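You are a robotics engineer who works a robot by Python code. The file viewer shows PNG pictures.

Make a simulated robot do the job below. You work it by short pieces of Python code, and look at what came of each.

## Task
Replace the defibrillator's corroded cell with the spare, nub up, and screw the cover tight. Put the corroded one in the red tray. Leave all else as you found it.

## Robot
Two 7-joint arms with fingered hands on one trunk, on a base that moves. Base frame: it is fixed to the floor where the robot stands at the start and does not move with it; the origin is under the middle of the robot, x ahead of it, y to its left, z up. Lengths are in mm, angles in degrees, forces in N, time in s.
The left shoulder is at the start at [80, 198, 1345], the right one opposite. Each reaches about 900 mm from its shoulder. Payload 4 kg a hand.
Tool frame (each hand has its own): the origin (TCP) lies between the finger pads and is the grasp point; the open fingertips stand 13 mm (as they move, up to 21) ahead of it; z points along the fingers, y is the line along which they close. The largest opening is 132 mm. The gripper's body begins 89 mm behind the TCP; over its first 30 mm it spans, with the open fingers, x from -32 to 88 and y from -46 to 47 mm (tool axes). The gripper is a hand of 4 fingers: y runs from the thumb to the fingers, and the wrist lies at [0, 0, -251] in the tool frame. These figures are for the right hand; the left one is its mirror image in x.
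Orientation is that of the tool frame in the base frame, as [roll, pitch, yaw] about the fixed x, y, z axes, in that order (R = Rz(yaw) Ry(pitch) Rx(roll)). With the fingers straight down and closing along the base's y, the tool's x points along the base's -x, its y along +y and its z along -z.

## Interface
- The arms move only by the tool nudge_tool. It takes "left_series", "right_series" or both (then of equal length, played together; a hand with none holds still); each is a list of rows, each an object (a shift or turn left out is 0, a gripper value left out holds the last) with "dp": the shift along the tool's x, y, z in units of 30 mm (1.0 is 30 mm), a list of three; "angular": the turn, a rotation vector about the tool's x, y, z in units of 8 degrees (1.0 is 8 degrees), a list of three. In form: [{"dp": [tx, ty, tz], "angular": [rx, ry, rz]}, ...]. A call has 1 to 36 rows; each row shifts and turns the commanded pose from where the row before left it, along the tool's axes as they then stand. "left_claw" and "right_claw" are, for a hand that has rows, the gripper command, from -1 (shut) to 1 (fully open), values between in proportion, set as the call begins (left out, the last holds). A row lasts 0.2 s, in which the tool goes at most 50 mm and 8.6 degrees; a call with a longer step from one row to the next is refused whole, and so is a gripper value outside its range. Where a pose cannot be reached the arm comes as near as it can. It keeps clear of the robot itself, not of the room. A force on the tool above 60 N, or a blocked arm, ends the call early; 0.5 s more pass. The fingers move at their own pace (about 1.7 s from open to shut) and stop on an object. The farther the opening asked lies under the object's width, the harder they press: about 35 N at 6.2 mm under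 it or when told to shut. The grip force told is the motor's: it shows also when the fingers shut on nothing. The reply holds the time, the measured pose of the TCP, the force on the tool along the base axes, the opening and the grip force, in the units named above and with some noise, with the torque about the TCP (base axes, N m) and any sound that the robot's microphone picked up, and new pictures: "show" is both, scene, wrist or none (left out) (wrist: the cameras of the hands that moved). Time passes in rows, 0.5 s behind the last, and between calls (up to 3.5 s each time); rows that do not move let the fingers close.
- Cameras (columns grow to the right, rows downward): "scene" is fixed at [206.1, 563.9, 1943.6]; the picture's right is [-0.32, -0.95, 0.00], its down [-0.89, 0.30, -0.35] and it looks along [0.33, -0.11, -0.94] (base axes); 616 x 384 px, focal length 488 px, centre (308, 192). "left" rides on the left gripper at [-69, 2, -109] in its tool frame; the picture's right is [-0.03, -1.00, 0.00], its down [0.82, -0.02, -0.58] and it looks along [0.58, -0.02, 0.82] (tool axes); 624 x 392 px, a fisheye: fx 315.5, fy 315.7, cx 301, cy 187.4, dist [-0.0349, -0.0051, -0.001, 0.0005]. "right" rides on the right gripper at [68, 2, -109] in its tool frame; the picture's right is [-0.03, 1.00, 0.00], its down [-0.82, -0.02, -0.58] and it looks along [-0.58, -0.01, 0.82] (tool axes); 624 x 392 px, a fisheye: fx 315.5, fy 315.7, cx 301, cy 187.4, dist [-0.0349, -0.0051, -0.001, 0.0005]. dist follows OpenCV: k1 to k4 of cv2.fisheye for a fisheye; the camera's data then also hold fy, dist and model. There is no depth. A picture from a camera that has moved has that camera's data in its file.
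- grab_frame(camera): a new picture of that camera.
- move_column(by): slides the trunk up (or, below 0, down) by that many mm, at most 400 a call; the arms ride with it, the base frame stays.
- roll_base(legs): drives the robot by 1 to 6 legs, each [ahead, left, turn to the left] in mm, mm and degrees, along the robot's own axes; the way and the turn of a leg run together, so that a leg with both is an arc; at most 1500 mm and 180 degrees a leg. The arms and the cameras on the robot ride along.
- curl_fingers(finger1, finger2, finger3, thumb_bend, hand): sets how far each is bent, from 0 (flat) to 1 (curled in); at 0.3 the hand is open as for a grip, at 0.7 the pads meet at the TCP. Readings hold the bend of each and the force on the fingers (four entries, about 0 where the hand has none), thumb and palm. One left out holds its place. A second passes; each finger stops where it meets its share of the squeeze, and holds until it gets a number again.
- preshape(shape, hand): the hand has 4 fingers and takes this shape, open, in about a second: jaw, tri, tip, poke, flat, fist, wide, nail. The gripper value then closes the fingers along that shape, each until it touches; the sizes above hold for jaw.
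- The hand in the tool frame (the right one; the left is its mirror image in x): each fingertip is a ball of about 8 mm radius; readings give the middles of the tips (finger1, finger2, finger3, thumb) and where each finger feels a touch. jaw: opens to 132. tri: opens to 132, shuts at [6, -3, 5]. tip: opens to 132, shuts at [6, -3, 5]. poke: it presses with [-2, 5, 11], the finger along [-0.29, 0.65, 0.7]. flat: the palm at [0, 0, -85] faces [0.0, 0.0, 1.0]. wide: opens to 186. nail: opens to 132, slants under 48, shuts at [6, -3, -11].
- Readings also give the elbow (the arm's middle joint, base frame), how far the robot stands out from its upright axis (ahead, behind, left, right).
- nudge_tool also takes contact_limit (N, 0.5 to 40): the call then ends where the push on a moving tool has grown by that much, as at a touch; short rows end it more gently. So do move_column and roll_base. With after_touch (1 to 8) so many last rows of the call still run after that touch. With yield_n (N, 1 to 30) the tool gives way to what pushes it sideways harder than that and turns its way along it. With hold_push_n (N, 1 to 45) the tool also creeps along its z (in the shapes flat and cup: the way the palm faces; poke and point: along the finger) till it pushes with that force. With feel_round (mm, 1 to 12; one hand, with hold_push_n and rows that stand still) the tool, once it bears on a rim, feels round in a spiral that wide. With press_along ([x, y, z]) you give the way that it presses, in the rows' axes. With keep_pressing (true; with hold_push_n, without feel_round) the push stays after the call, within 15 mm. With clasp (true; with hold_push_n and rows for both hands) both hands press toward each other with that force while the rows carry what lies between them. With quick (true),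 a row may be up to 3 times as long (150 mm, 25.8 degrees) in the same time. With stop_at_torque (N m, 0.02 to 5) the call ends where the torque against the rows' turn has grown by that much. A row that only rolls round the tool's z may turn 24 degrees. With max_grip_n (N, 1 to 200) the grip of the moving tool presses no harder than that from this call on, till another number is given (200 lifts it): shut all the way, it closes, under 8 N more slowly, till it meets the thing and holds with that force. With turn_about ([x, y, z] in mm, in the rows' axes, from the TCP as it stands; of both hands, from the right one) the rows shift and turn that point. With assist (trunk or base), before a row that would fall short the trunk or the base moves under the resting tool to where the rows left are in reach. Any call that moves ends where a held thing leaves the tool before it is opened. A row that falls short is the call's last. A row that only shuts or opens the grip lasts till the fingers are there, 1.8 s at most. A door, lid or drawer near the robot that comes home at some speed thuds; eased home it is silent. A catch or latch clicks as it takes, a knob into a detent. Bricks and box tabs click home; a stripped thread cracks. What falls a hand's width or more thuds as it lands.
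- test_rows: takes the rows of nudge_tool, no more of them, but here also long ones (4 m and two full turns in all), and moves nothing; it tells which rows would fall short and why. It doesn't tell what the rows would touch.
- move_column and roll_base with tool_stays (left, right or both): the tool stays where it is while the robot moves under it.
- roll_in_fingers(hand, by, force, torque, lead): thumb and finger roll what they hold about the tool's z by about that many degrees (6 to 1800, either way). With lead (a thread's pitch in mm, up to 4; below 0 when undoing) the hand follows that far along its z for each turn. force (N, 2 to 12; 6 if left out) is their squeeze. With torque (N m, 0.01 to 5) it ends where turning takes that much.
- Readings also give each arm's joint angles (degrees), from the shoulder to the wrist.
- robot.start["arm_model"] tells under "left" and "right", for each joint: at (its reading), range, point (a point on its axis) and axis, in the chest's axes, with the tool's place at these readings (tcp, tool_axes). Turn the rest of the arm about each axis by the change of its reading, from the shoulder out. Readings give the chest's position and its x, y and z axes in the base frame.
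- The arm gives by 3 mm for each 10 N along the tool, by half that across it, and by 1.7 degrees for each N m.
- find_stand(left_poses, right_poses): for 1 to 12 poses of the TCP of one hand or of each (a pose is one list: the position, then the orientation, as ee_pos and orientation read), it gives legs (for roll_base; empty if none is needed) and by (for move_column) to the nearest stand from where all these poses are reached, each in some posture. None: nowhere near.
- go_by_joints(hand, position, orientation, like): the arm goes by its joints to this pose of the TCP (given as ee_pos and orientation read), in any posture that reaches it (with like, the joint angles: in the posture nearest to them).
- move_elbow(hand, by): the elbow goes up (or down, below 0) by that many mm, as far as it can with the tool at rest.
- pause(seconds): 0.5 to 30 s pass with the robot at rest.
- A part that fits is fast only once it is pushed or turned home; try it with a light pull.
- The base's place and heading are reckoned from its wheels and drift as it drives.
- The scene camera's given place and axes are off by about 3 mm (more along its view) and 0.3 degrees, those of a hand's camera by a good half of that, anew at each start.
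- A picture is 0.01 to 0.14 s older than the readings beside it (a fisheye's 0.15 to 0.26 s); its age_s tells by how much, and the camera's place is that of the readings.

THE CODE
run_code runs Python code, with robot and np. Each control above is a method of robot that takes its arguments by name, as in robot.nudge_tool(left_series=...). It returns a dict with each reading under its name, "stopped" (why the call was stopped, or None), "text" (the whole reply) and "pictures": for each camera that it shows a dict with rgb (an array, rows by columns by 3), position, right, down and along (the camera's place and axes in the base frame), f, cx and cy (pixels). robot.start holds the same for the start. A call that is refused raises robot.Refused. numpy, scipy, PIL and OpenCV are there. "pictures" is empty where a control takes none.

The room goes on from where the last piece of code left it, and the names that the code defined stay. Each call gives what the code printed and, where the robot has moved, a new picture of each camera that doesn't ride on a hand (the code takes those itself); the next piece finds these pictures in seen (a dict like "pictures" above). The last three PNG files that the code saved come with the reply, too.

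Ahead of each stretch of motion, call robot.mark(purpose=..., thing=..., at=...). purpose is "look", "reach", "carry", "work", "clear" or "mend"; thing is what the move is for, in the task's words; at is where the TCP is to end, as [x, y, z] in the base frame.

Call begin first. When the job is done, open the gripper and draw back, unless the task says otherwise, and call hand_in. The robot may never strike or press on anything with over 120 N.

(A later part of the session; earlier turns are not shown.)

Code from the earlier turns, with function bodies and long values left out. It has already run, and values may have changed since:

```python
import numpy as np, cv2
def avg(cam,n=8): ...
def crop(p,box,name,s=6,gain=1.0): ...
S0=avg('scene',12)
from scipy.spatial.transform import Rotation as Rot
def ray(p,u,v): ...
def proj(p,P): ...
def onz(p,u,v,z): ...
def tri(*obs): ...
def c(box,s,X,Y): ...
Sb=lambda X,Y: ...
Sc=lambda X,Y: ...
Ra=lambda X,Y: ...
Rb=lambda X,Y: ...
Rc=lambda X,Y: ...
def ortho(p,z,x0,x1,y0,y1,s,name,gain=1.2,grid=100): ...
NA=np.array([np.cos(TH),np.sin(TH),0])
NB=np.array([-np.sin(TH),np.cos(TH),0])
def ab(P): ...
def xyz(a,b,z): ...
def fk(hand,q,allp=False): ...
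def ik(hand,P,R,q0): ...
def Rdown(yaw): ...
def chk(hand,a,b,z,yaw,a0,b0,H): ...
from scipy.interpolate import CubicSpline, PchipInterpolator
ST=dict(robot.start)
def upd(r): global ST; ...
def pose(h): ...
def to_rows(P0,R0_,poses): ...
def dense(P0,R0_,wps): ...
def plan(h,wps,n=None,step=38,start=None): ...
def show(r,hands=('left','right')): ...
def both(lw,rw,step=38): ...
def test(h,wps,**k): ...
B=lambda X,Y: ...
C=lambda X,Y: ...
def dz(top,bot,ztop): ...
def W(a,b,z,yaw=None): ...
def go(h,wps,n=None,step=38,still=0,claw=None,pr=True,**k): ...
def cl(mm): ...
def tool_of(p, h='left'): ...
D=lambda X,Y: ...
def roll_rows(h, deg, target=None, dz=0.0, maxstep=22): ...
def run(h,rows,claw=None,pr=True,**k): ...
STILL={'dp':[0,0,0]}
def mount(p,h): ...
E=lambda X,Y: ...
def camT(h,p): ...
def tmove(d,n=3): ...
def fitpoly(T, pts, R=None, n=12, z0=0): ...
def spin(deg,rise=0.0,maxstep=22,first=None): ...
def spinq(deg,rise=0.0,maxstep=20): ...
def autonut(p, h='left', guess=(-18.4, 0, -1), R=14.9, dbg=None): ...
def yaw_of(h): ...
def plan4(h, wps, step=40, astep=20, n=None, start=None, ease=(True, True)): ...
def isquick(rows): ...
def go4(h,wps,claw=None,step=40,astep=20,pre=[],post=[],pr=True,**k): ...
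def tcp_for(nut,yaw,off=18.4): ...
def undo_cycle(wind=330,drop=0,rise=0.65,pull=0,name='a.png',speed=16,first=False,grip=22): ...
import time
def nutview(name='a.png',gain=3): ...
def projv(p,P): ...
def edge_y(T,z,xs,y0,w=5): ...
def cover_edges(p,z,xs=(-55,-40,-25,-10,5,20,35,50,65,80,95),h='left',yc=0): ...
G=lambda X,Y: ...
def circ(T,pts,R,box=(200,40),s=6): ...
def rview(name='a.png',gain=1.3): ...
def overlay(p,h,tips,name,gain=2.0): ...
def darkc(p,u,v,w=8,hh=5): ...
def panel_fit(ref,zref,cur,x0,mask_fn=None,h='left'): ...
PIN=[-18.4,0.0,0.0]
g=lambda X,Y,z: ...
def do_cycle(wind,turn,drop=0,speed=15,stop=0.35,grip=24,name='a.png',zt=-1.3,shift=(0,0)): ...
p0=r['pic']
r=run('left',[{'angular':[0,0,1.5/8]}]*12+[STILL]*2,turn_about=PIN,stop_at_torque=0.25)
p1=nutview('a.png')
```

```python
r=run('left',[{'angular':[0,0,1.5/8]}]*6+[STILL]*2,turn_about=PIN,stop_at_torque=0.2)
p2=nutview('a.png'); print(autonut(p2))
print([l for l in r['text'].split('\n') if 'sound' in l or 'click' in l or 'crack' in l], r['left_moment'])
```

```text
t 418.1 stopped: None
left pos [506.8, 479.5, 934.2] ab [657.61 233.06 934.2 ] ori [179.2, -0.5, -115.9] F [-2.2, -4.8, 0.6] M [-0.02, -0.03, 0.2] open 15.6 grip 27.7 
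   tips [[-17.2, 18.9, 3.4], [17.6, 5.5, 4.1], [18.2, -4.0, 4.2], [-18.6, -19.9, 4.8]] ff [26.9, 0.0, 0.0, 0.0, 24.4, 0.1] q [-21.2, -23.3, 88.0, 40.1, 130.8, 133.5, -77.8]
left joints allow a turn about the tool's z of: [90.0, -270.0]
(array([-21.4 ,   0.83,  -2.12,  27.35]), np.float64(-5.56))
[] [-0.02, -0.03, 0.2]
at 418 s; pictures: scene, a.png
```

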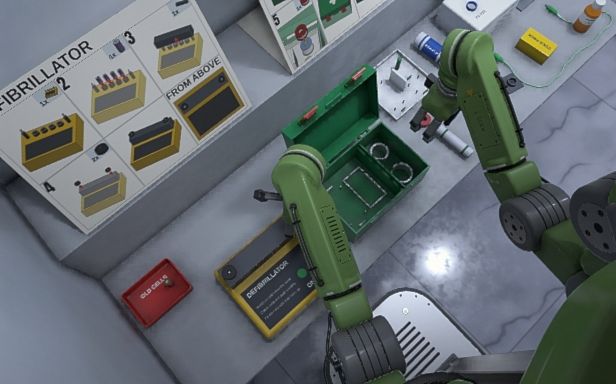

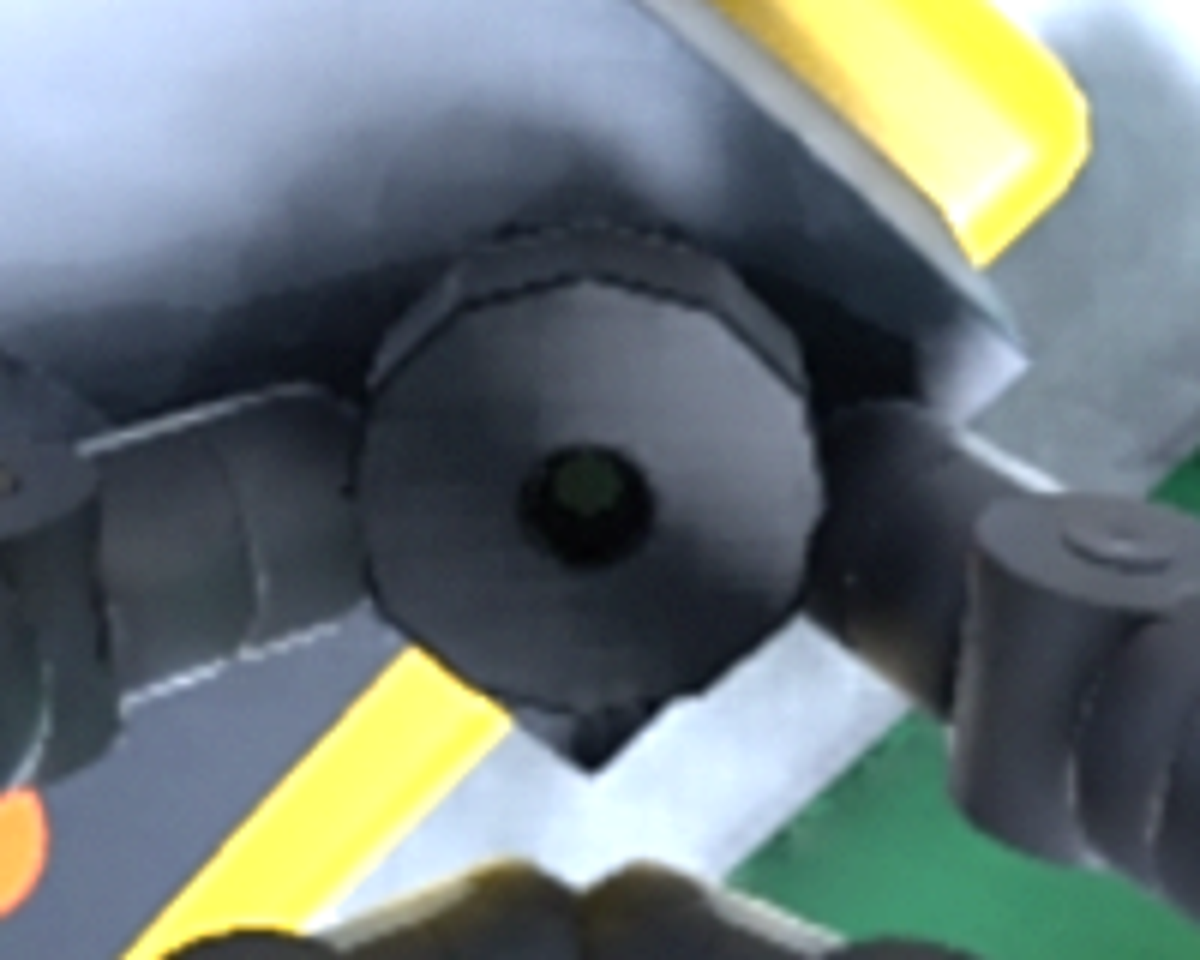

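```python
from scipy.ndimage import map_coordinates, gaussian_filter
from PIL import Image, ImageDraw
def topview(p,c,z,yaw,half=32,res=0.1):
    # rectified view of the plane z (tool frame) about c, turned so that base axes stay fixed
    T=camT('left',p); n=int(2*half/res); u=(np.arange(n)-n/2)*res
    X,Y=np.meshgrid(u,-u)  # base x right, base y up
    a=np.radians(yaw); tx=X*np.cos(a)+Y*np.sin(a); ty=X*np.sin(a)-Y*np.cos(a)
    s=16
    G=np.array([[proj(T,np.array([c[0]+tx[i,j],c[1]+ty[i,j],z])) for j in list(range(0,n,s))+[n-1]] for i in list(range(0,n,s))+[n-1]])
    from scipy.interpolate import RectBivariateSpline as RB
    k=np.array(list(range(0,n,s))+[n-1]); U=RB(k,k,G[...,0])(np.arange(n),np.arange(n))-.5; V=RB(k,k,G[...,1])(np.arange(n),np.arange(n))-.5
    im=np.stack([map_coordinates(p['rgb'][...,q].astype(float),[V,U],order=3) for q in range(3)],-1)
    return im
ims=[]
for p,c,yaw in((p0,(-19.6,1.18,-1.5),-91.5),(p1,(-18.5,1.25,-1.5),-106.5),(p2,(-21.2,.83,-1.5),-115.9)):
    im=topview(p,c,c[2],yaw); ims.append(np.clip(255*(np.clip(im,0,255)/255*3)**0.7,0,255))
Image.fromarray(np.hstack(ims).astype('uint8')).save('a.png')
ps=avg('scene',6); crop(ps,(200,190,360,350),'b.png',6,1.5)
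```

```text
at 418 s; pictures: a.png, b.png
```

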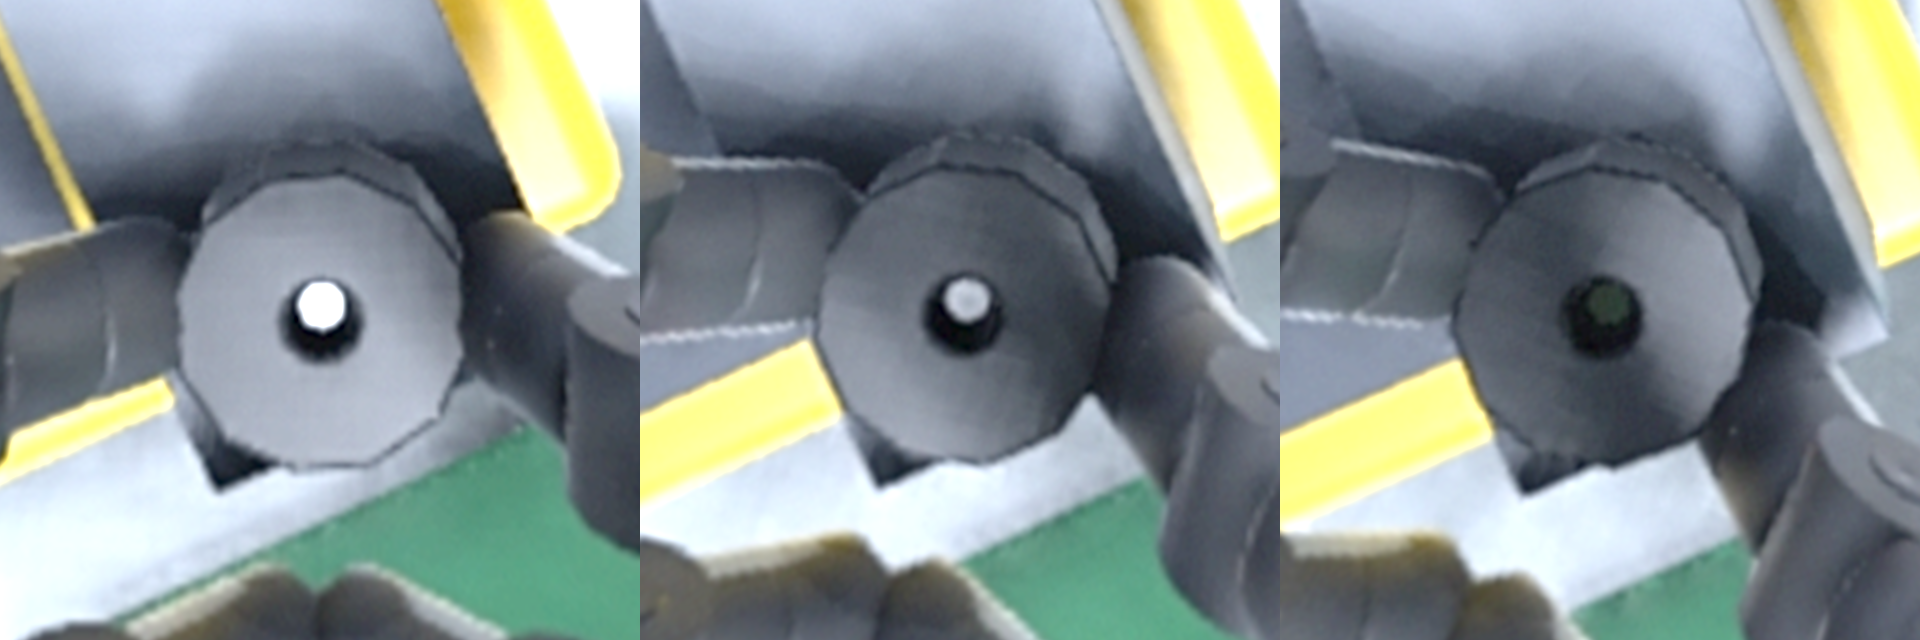

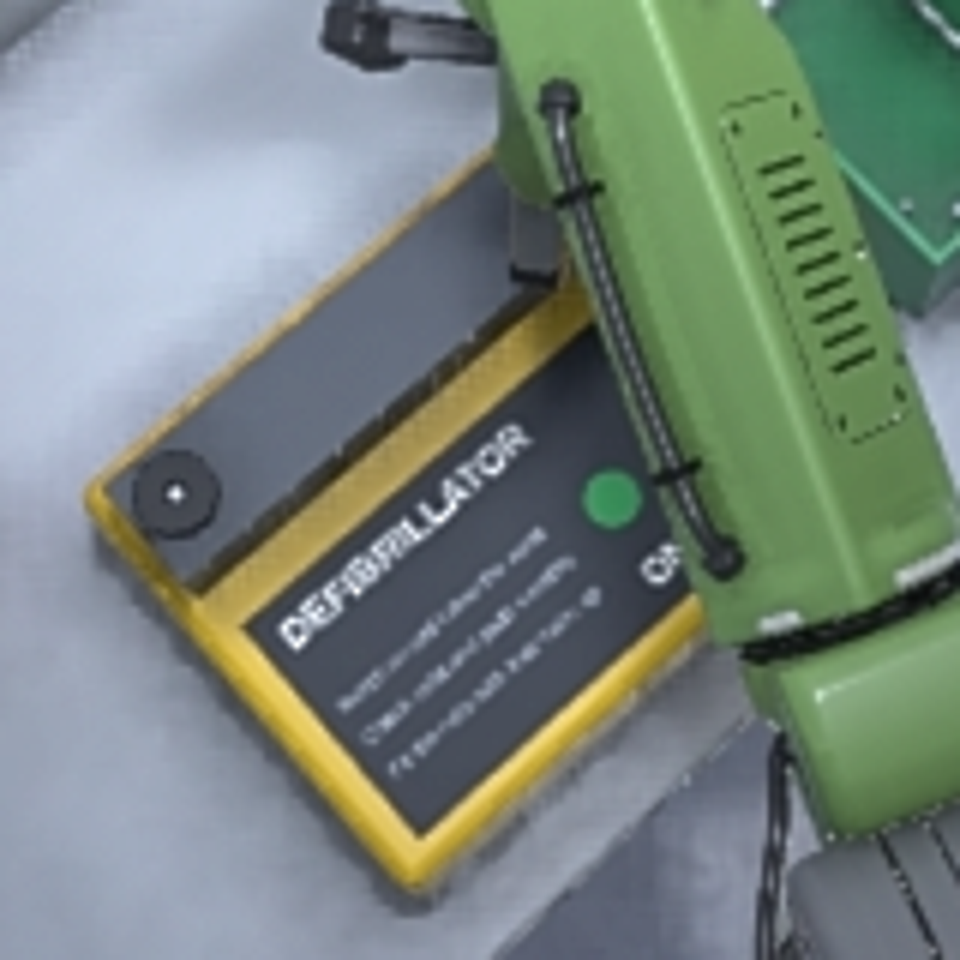

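```python
P,Rm=pose('left'); print(ab(P))
sc=ps
for c in [(610,430,985),(560,400,1030),(540,330,1020),(520,300,1020),(560,250,1030),(520,420,1020)]:
    Q=xyz(*c); print(c,proj(sc,Q).round(),proj(sc,Q+[0,0,130]).round(),proj(sc,Q+[0,0,251]).round())
print('nuts',proj(sc,xyz(674.7,247.7,936)).round(),proj(sc,xyz(674.3,421.4,936)).round())
a0,b0,z0=ab(P)
for end in [(560,400,1030,-150),(540,330,1020,-150),(520,300,1020,-150)]:
    rows=plan4('left',[(a0,b0,z0+30,-115.9),(a0-25,b0+15,z0+65,-122),end],30,10)
    print(len(rows),robot.test_rows(left_series=rows)['text'])
```

```text
[657.61 233.06 934.2 ]
(610, 430, 985) [242. 294.] [232. 283.] [220. 268.]
(560, 400, 1030) [269. 300.] [262. 288.] [255. 274.]
(540, 330, 1020) [304. 283.] [303. 270.] [303. 252.]
(520, 300, 1020) [323. 280.] [325. 266.] [328. 249.]
(560, 250, 1030) [328. 247.] [331. 227.] [335. 204.]
(520, 420, 1020) [275. 325.] [270. 317.] [263. 307.]
nuts [291. 218.] [228. 272.]
11 left hand would fall short: row 6, 7, 8, 10 (row 6: joint 3, 6 at its end (1 is at the shoulder); short by 28.0 mm and 5.0 degrees; the last pose is in reach with the trunk moved by 50.0 mm; with assist the robot looks for a place from which the rows are in reach)
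left fingertips at the last pose, as now bent (base frame): [[358.0, 621.0, 1026.0], [333.0, 591.0, 1025.0], [338.0, 583.0, 1025.0], [376.0, 588.0, 1025.0]]
9 left hand would fall short: row 6, 7, 8 (row 6: joint 3, 6 at its end (1 is at the shoulder); short by 29.0 mm and 6.0 degrees; the last pose is in reach with the trunk moved by 50.0 mm; with assist the robot looks for a place from which the rows are in reach)
left fingertips at the last pose, as now bent (base frame): [[368.0, 549.0, 1015.0], [343.0, 519.0, 1015.0], [348.0, 511.0, 1015.0], [387.0, 516.0, 1015.0]]
9 left hand would fall short: row 6, 7, 8 (row 6: joint 3, 6 at its end (1 is at the shoulder); short by 29.0 mm and 6.0 degrees; the last pose is in reach with the trunk moved by 50.0 mm; with assist the robot looks for a place from which the rows are in reach)
left fingertips at the last pose, as now bent (base frame): [[361.0, 513.0, 1015.0], [337.0, 483.0, 1015.0], [342.0, 476.0, 1015.0], [380.0, 480.0, 1015.0]]
at 418 s; pictures: scene
```

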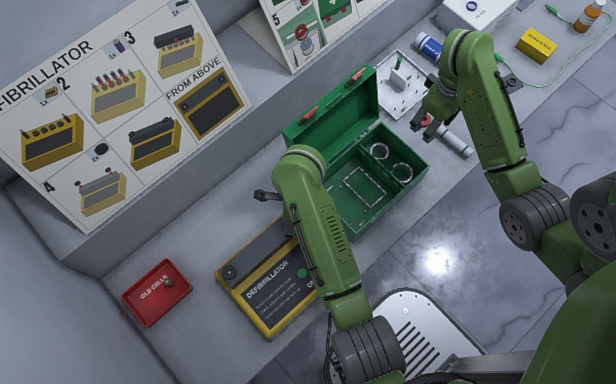

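```python
def out_rows(end,tilt,start=None):
    P0,R0_=start if start is not None else pose('left'); a0,b0,z0=ab(P0)
    y0=np.degrees(np.arctan2(R0_[1,0],R0_[0,0]))
    Q=np.array([[a0,b0,z0,y0,0],[a0,b0,z0+26,y0,0],[a0-18,b0+18,z0+52,y0-4,tilt*.25],[*end,tilt]],float)
    seg=np.linalg.norm(np.diff(Q[:,:3],axis=0),axis=1)/np.array([14,20,32]); s=np.r_[0,np.cumsum(seg)]; f=PchipInterpolator(s,Q)
    n=int(np.ceil(s[-1]))+2; w=np.ones(n); w[0]=w[-1]=.4; w[1]=w[-2]=.8
    qq=f(np.cumsum(w)/w.sum()*s[-1])
    return to_rows(P0,R0_,[(xyz(*x[:3]),Rot.from_rotvec(-np.radians(x[4])*NB).as_matrix()@Rdown(x[3])) for x in qq])
print(NA,NB)
for end,tilt in [((560,400,1030,-140),25),((560,400,1030,-140),35),((570,420,1030,-140),30),((580,380,1020,-140),25),((560,400,985,-140),0)]:
    rows=out_rows(end,tilt); print(end,tilt,len(rows),isquick(rows),robot.test_rows(left_series=rows)['text'].split('\n')[0])
```

```text
[0.91 0.41 0.  ] [-0.41  0.91  0.  ]
(560, 400, 1030, -140) 25 12 False left hand would fall short: row 12 (row 12: the arm would meet the robot's body; short by 5.0 mm and 1.0 degrees; no clear posture reaches the last pose from here; it does with the base 71.0 mm ahead and 71.0 to the left; it does with the tool turned by [1.0, 15.0, 3.0] degrees about the base axes; with assist the robot looks for a place from which the rows are in reach)
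(560, 400, 1030, -140) 35 12 False left hand would fall short: row 12 (row 12: the arm would meet the robot's body; short by 9.0 mm and 1.0 degrees; no clear posture reaches the last pose from here; it does with the base 0.0 mm ahead and 100.0 to the left; it does with the tool turned by [0.0, 14.0, 4.0] degrees about the base axes; with assist the robot looks for a place from which the rows are in reach)
(570, 420, 1030, -140) 30 12 False left hand would fall short: row 11 (row 11: the arm would meet the robot's body; short by 9.0 mm and 1.0 degrees; no clear posture reaches the last pose from here; it does with the base 71.0 mm ahead and 71.0 to the left; it does with the tool turned by [-10.0, -9.0, -7.0] degrees about the base axes; with assist the robot looks for a place from which the rows are in reach)
(580, 380, 1020, -140) 25 11 False every row is in reach
(560, 400, 985, -140) 0 11 False every row is in reach
at 418 s; pictures: scene
```

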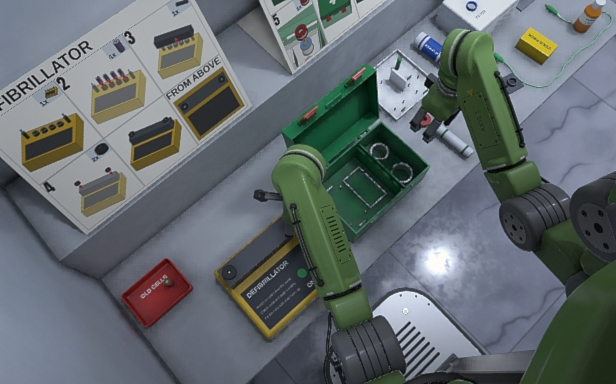

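```python
END=(590,390,1020,-140)
rows=[STILL]*3+out_rows(END,20)+[STILL]*2
t=robot.test_rows(left_series=rows)['text'].split('\n')[0]; print(t)
if 'every row' in t:
    robot.mark(purpose='clear',thing="the cover's right thumb nut",at=[float(round(v)) for v in xyz(*END[:3])])
    r=run('left',rows,claw=cl(50))
    time.sleep(0.6); robot.grab_frame(camera='left')
    LE=avg('left',6); crop(LE,(0,0,624,392),'a.png',2,1.6)
    SE=avg('scene',6); crop(SE,(100,150,400,370),'b.png',4,1.3)
```

```text
every row is in reach
t 423.9 stopped: None
left pos [381.7, 597.4, 1021.4] ab [ 591.    391.53 1021.4 ] ori [-173.9, 19.5, -139.0] F [0.3, -0.2, 0.3] M [-0.01, -0.01, 0.01] open 50.9 grip 0.0 
   tips [[-18.4, 33.3, 5.3], [17.5, 31.5, 5.1], [18.4, -32.7, 4.7], [-17.4, -33.7, 5.2]] ff [0.0, 0.1, 0.0, 0.0, 0.0, 0.1] q [3.1, -67.6, 89.3, 99.9, 136.7, 126.3, -121.2]
left joints allow a turn about the tool's z of: [50.0, -320.0]
at 424 s; pictures: scene, a.png, b.png
```

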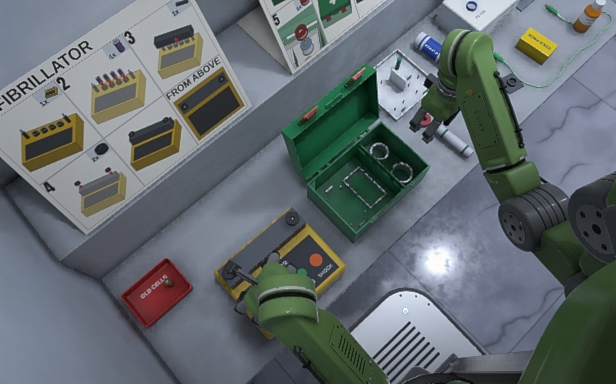

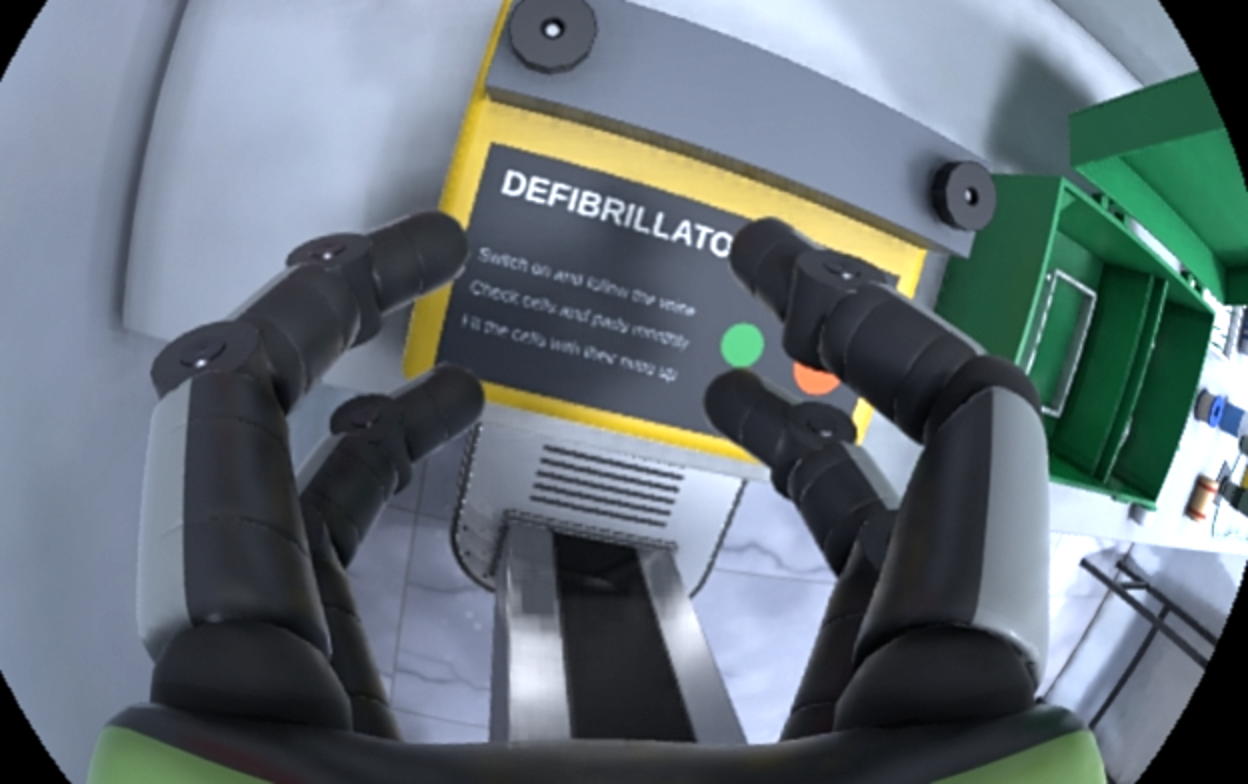

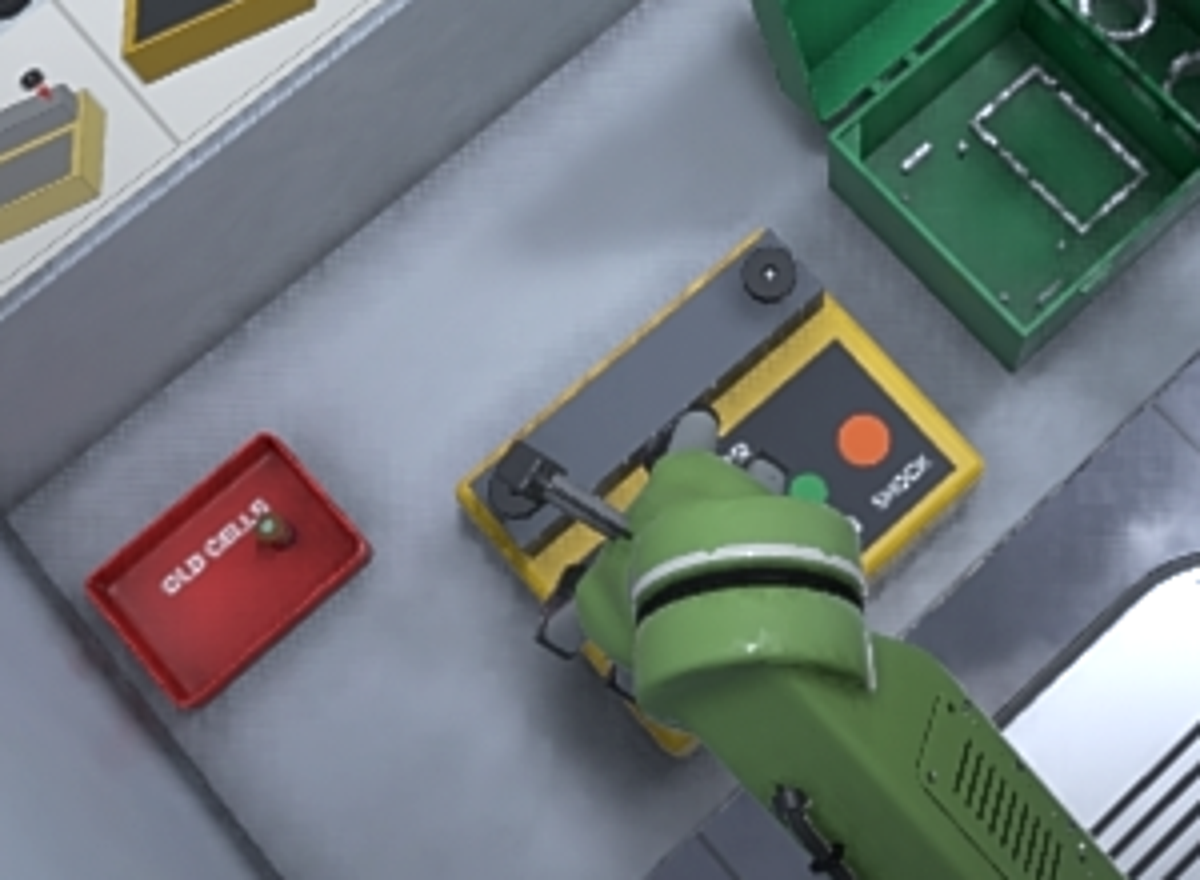

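```python
import cv2
A=cv2.resize(S0['rgb'].astype('uint8'),None,fx=1.6,fy=1.6,interpolation=cv2.INTER_CUBIC); B_=cv2.resize(np.clip(SE['rgb'],0,255).astype('uint8'),None,fx=1.6,fy=1.6,interpolation=cv2.INTER_CUBIC)
# start picture warped onto the present view at bench height
src=[(150,100),(500,100),(500,330),(150,330)]
def hit(p,u,v,z):
    d=np.array(p['along'])+np.array(p['right'])*(u-p['cx'])/p['f']+np.array(p['down'])*(v-p['cy'])/p['f']; o=np.array(p['position']); return o+d*(z-o[2])/d[2]
dst=[proj(SE,hit(S0,u,v,835)) for u,v in src]
Hh=cv2.getPerspectiveTransform(np.float32(src)*1.6,np.float32(dst)*1.6)
Aw=cv2.warpPerspective(A,Hh,(A.shape[1],A.shape[0]))
Image.fromarray(np.vstack([Aw,B_])).save('a.png')
print(ST['right_finger forces'],ST['right_contact_force'],ST['left_contact_force'])
```

```text
[0.1, 0.1, 0.0, 0.0, 0.0, 0.0] [0.8, -0.4, 0.5] [0.3, -0.2, 0.3]
at 424 s; pictures: a.png
```

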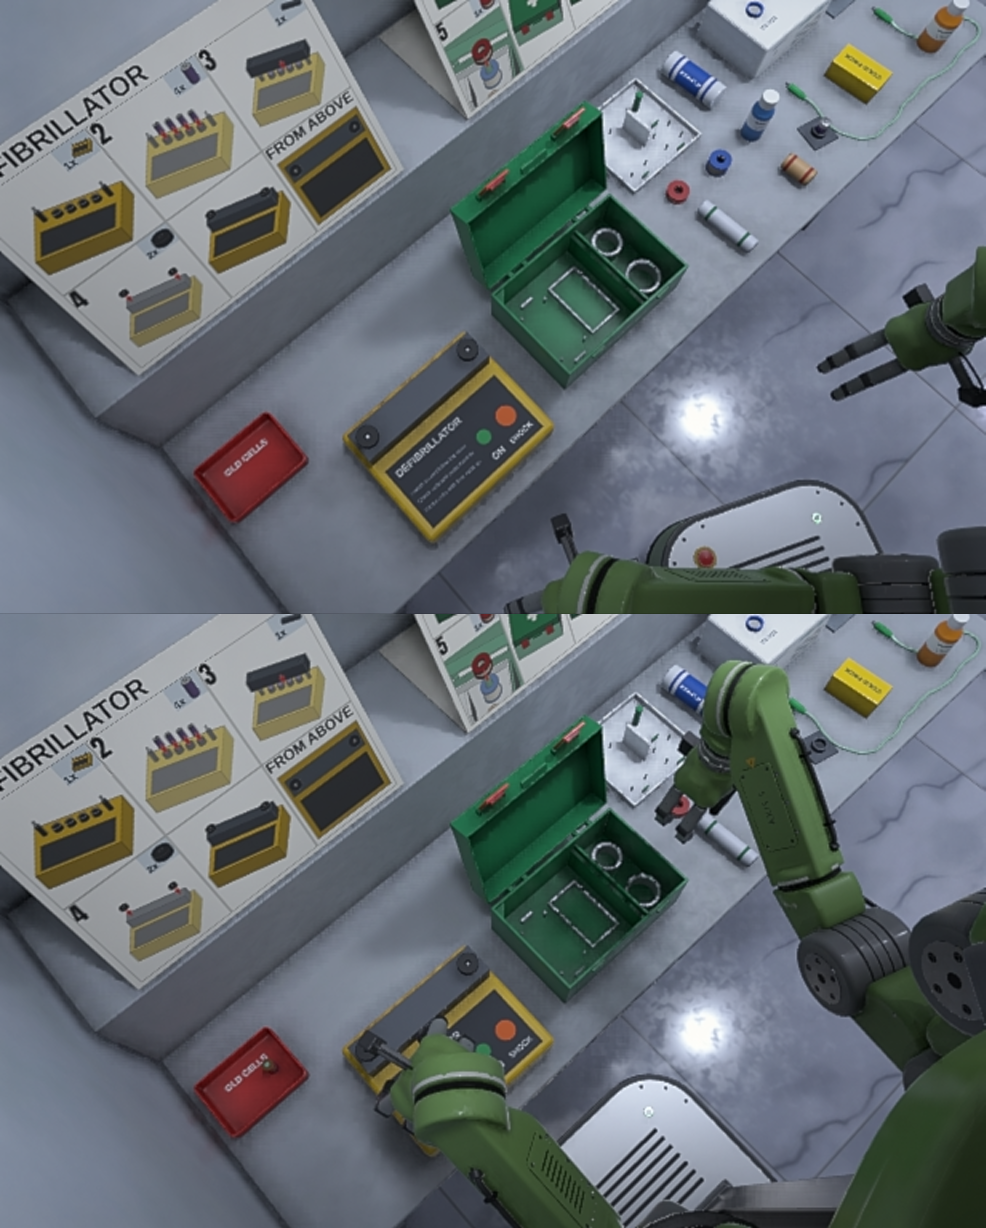

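```python
robot.grab_frame(camera='right'); RE=avg('right',6); crop(RE,(0,0,624,392),'a.png',2,1.2)
for nme,(u,v,z) in dict(bottle_base=(470,82,825),blue=(449,101,835),bandage=(499,106,835),red=(423,119,830)).items():
    print(nme,(proj(RE,hit(S0,u,v,z))*2).round())
```

```text
bottle_base [141. 274.]
blue [256. 264.]
bandage [ 97. 107.]
red [426. 269.]
at 424 s; pictures: a.png
```

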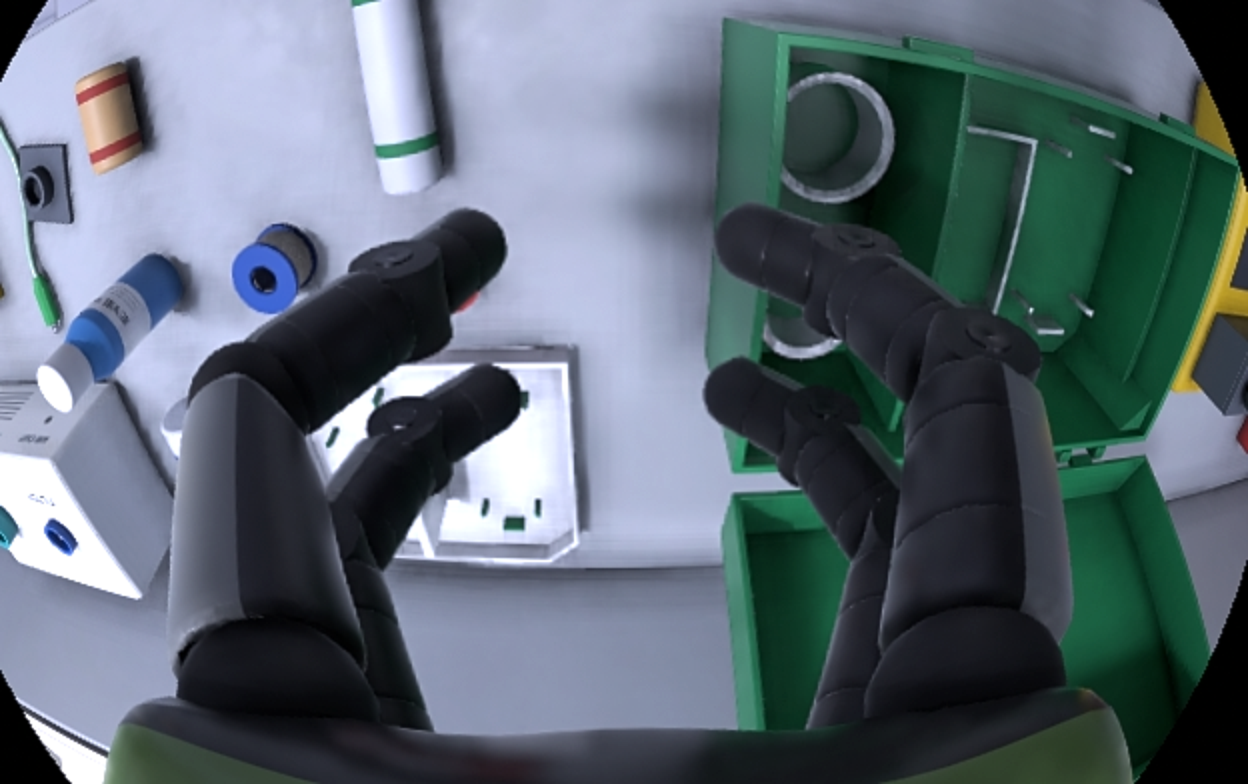

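Request:
hand_in()

```text
Handed in.
```

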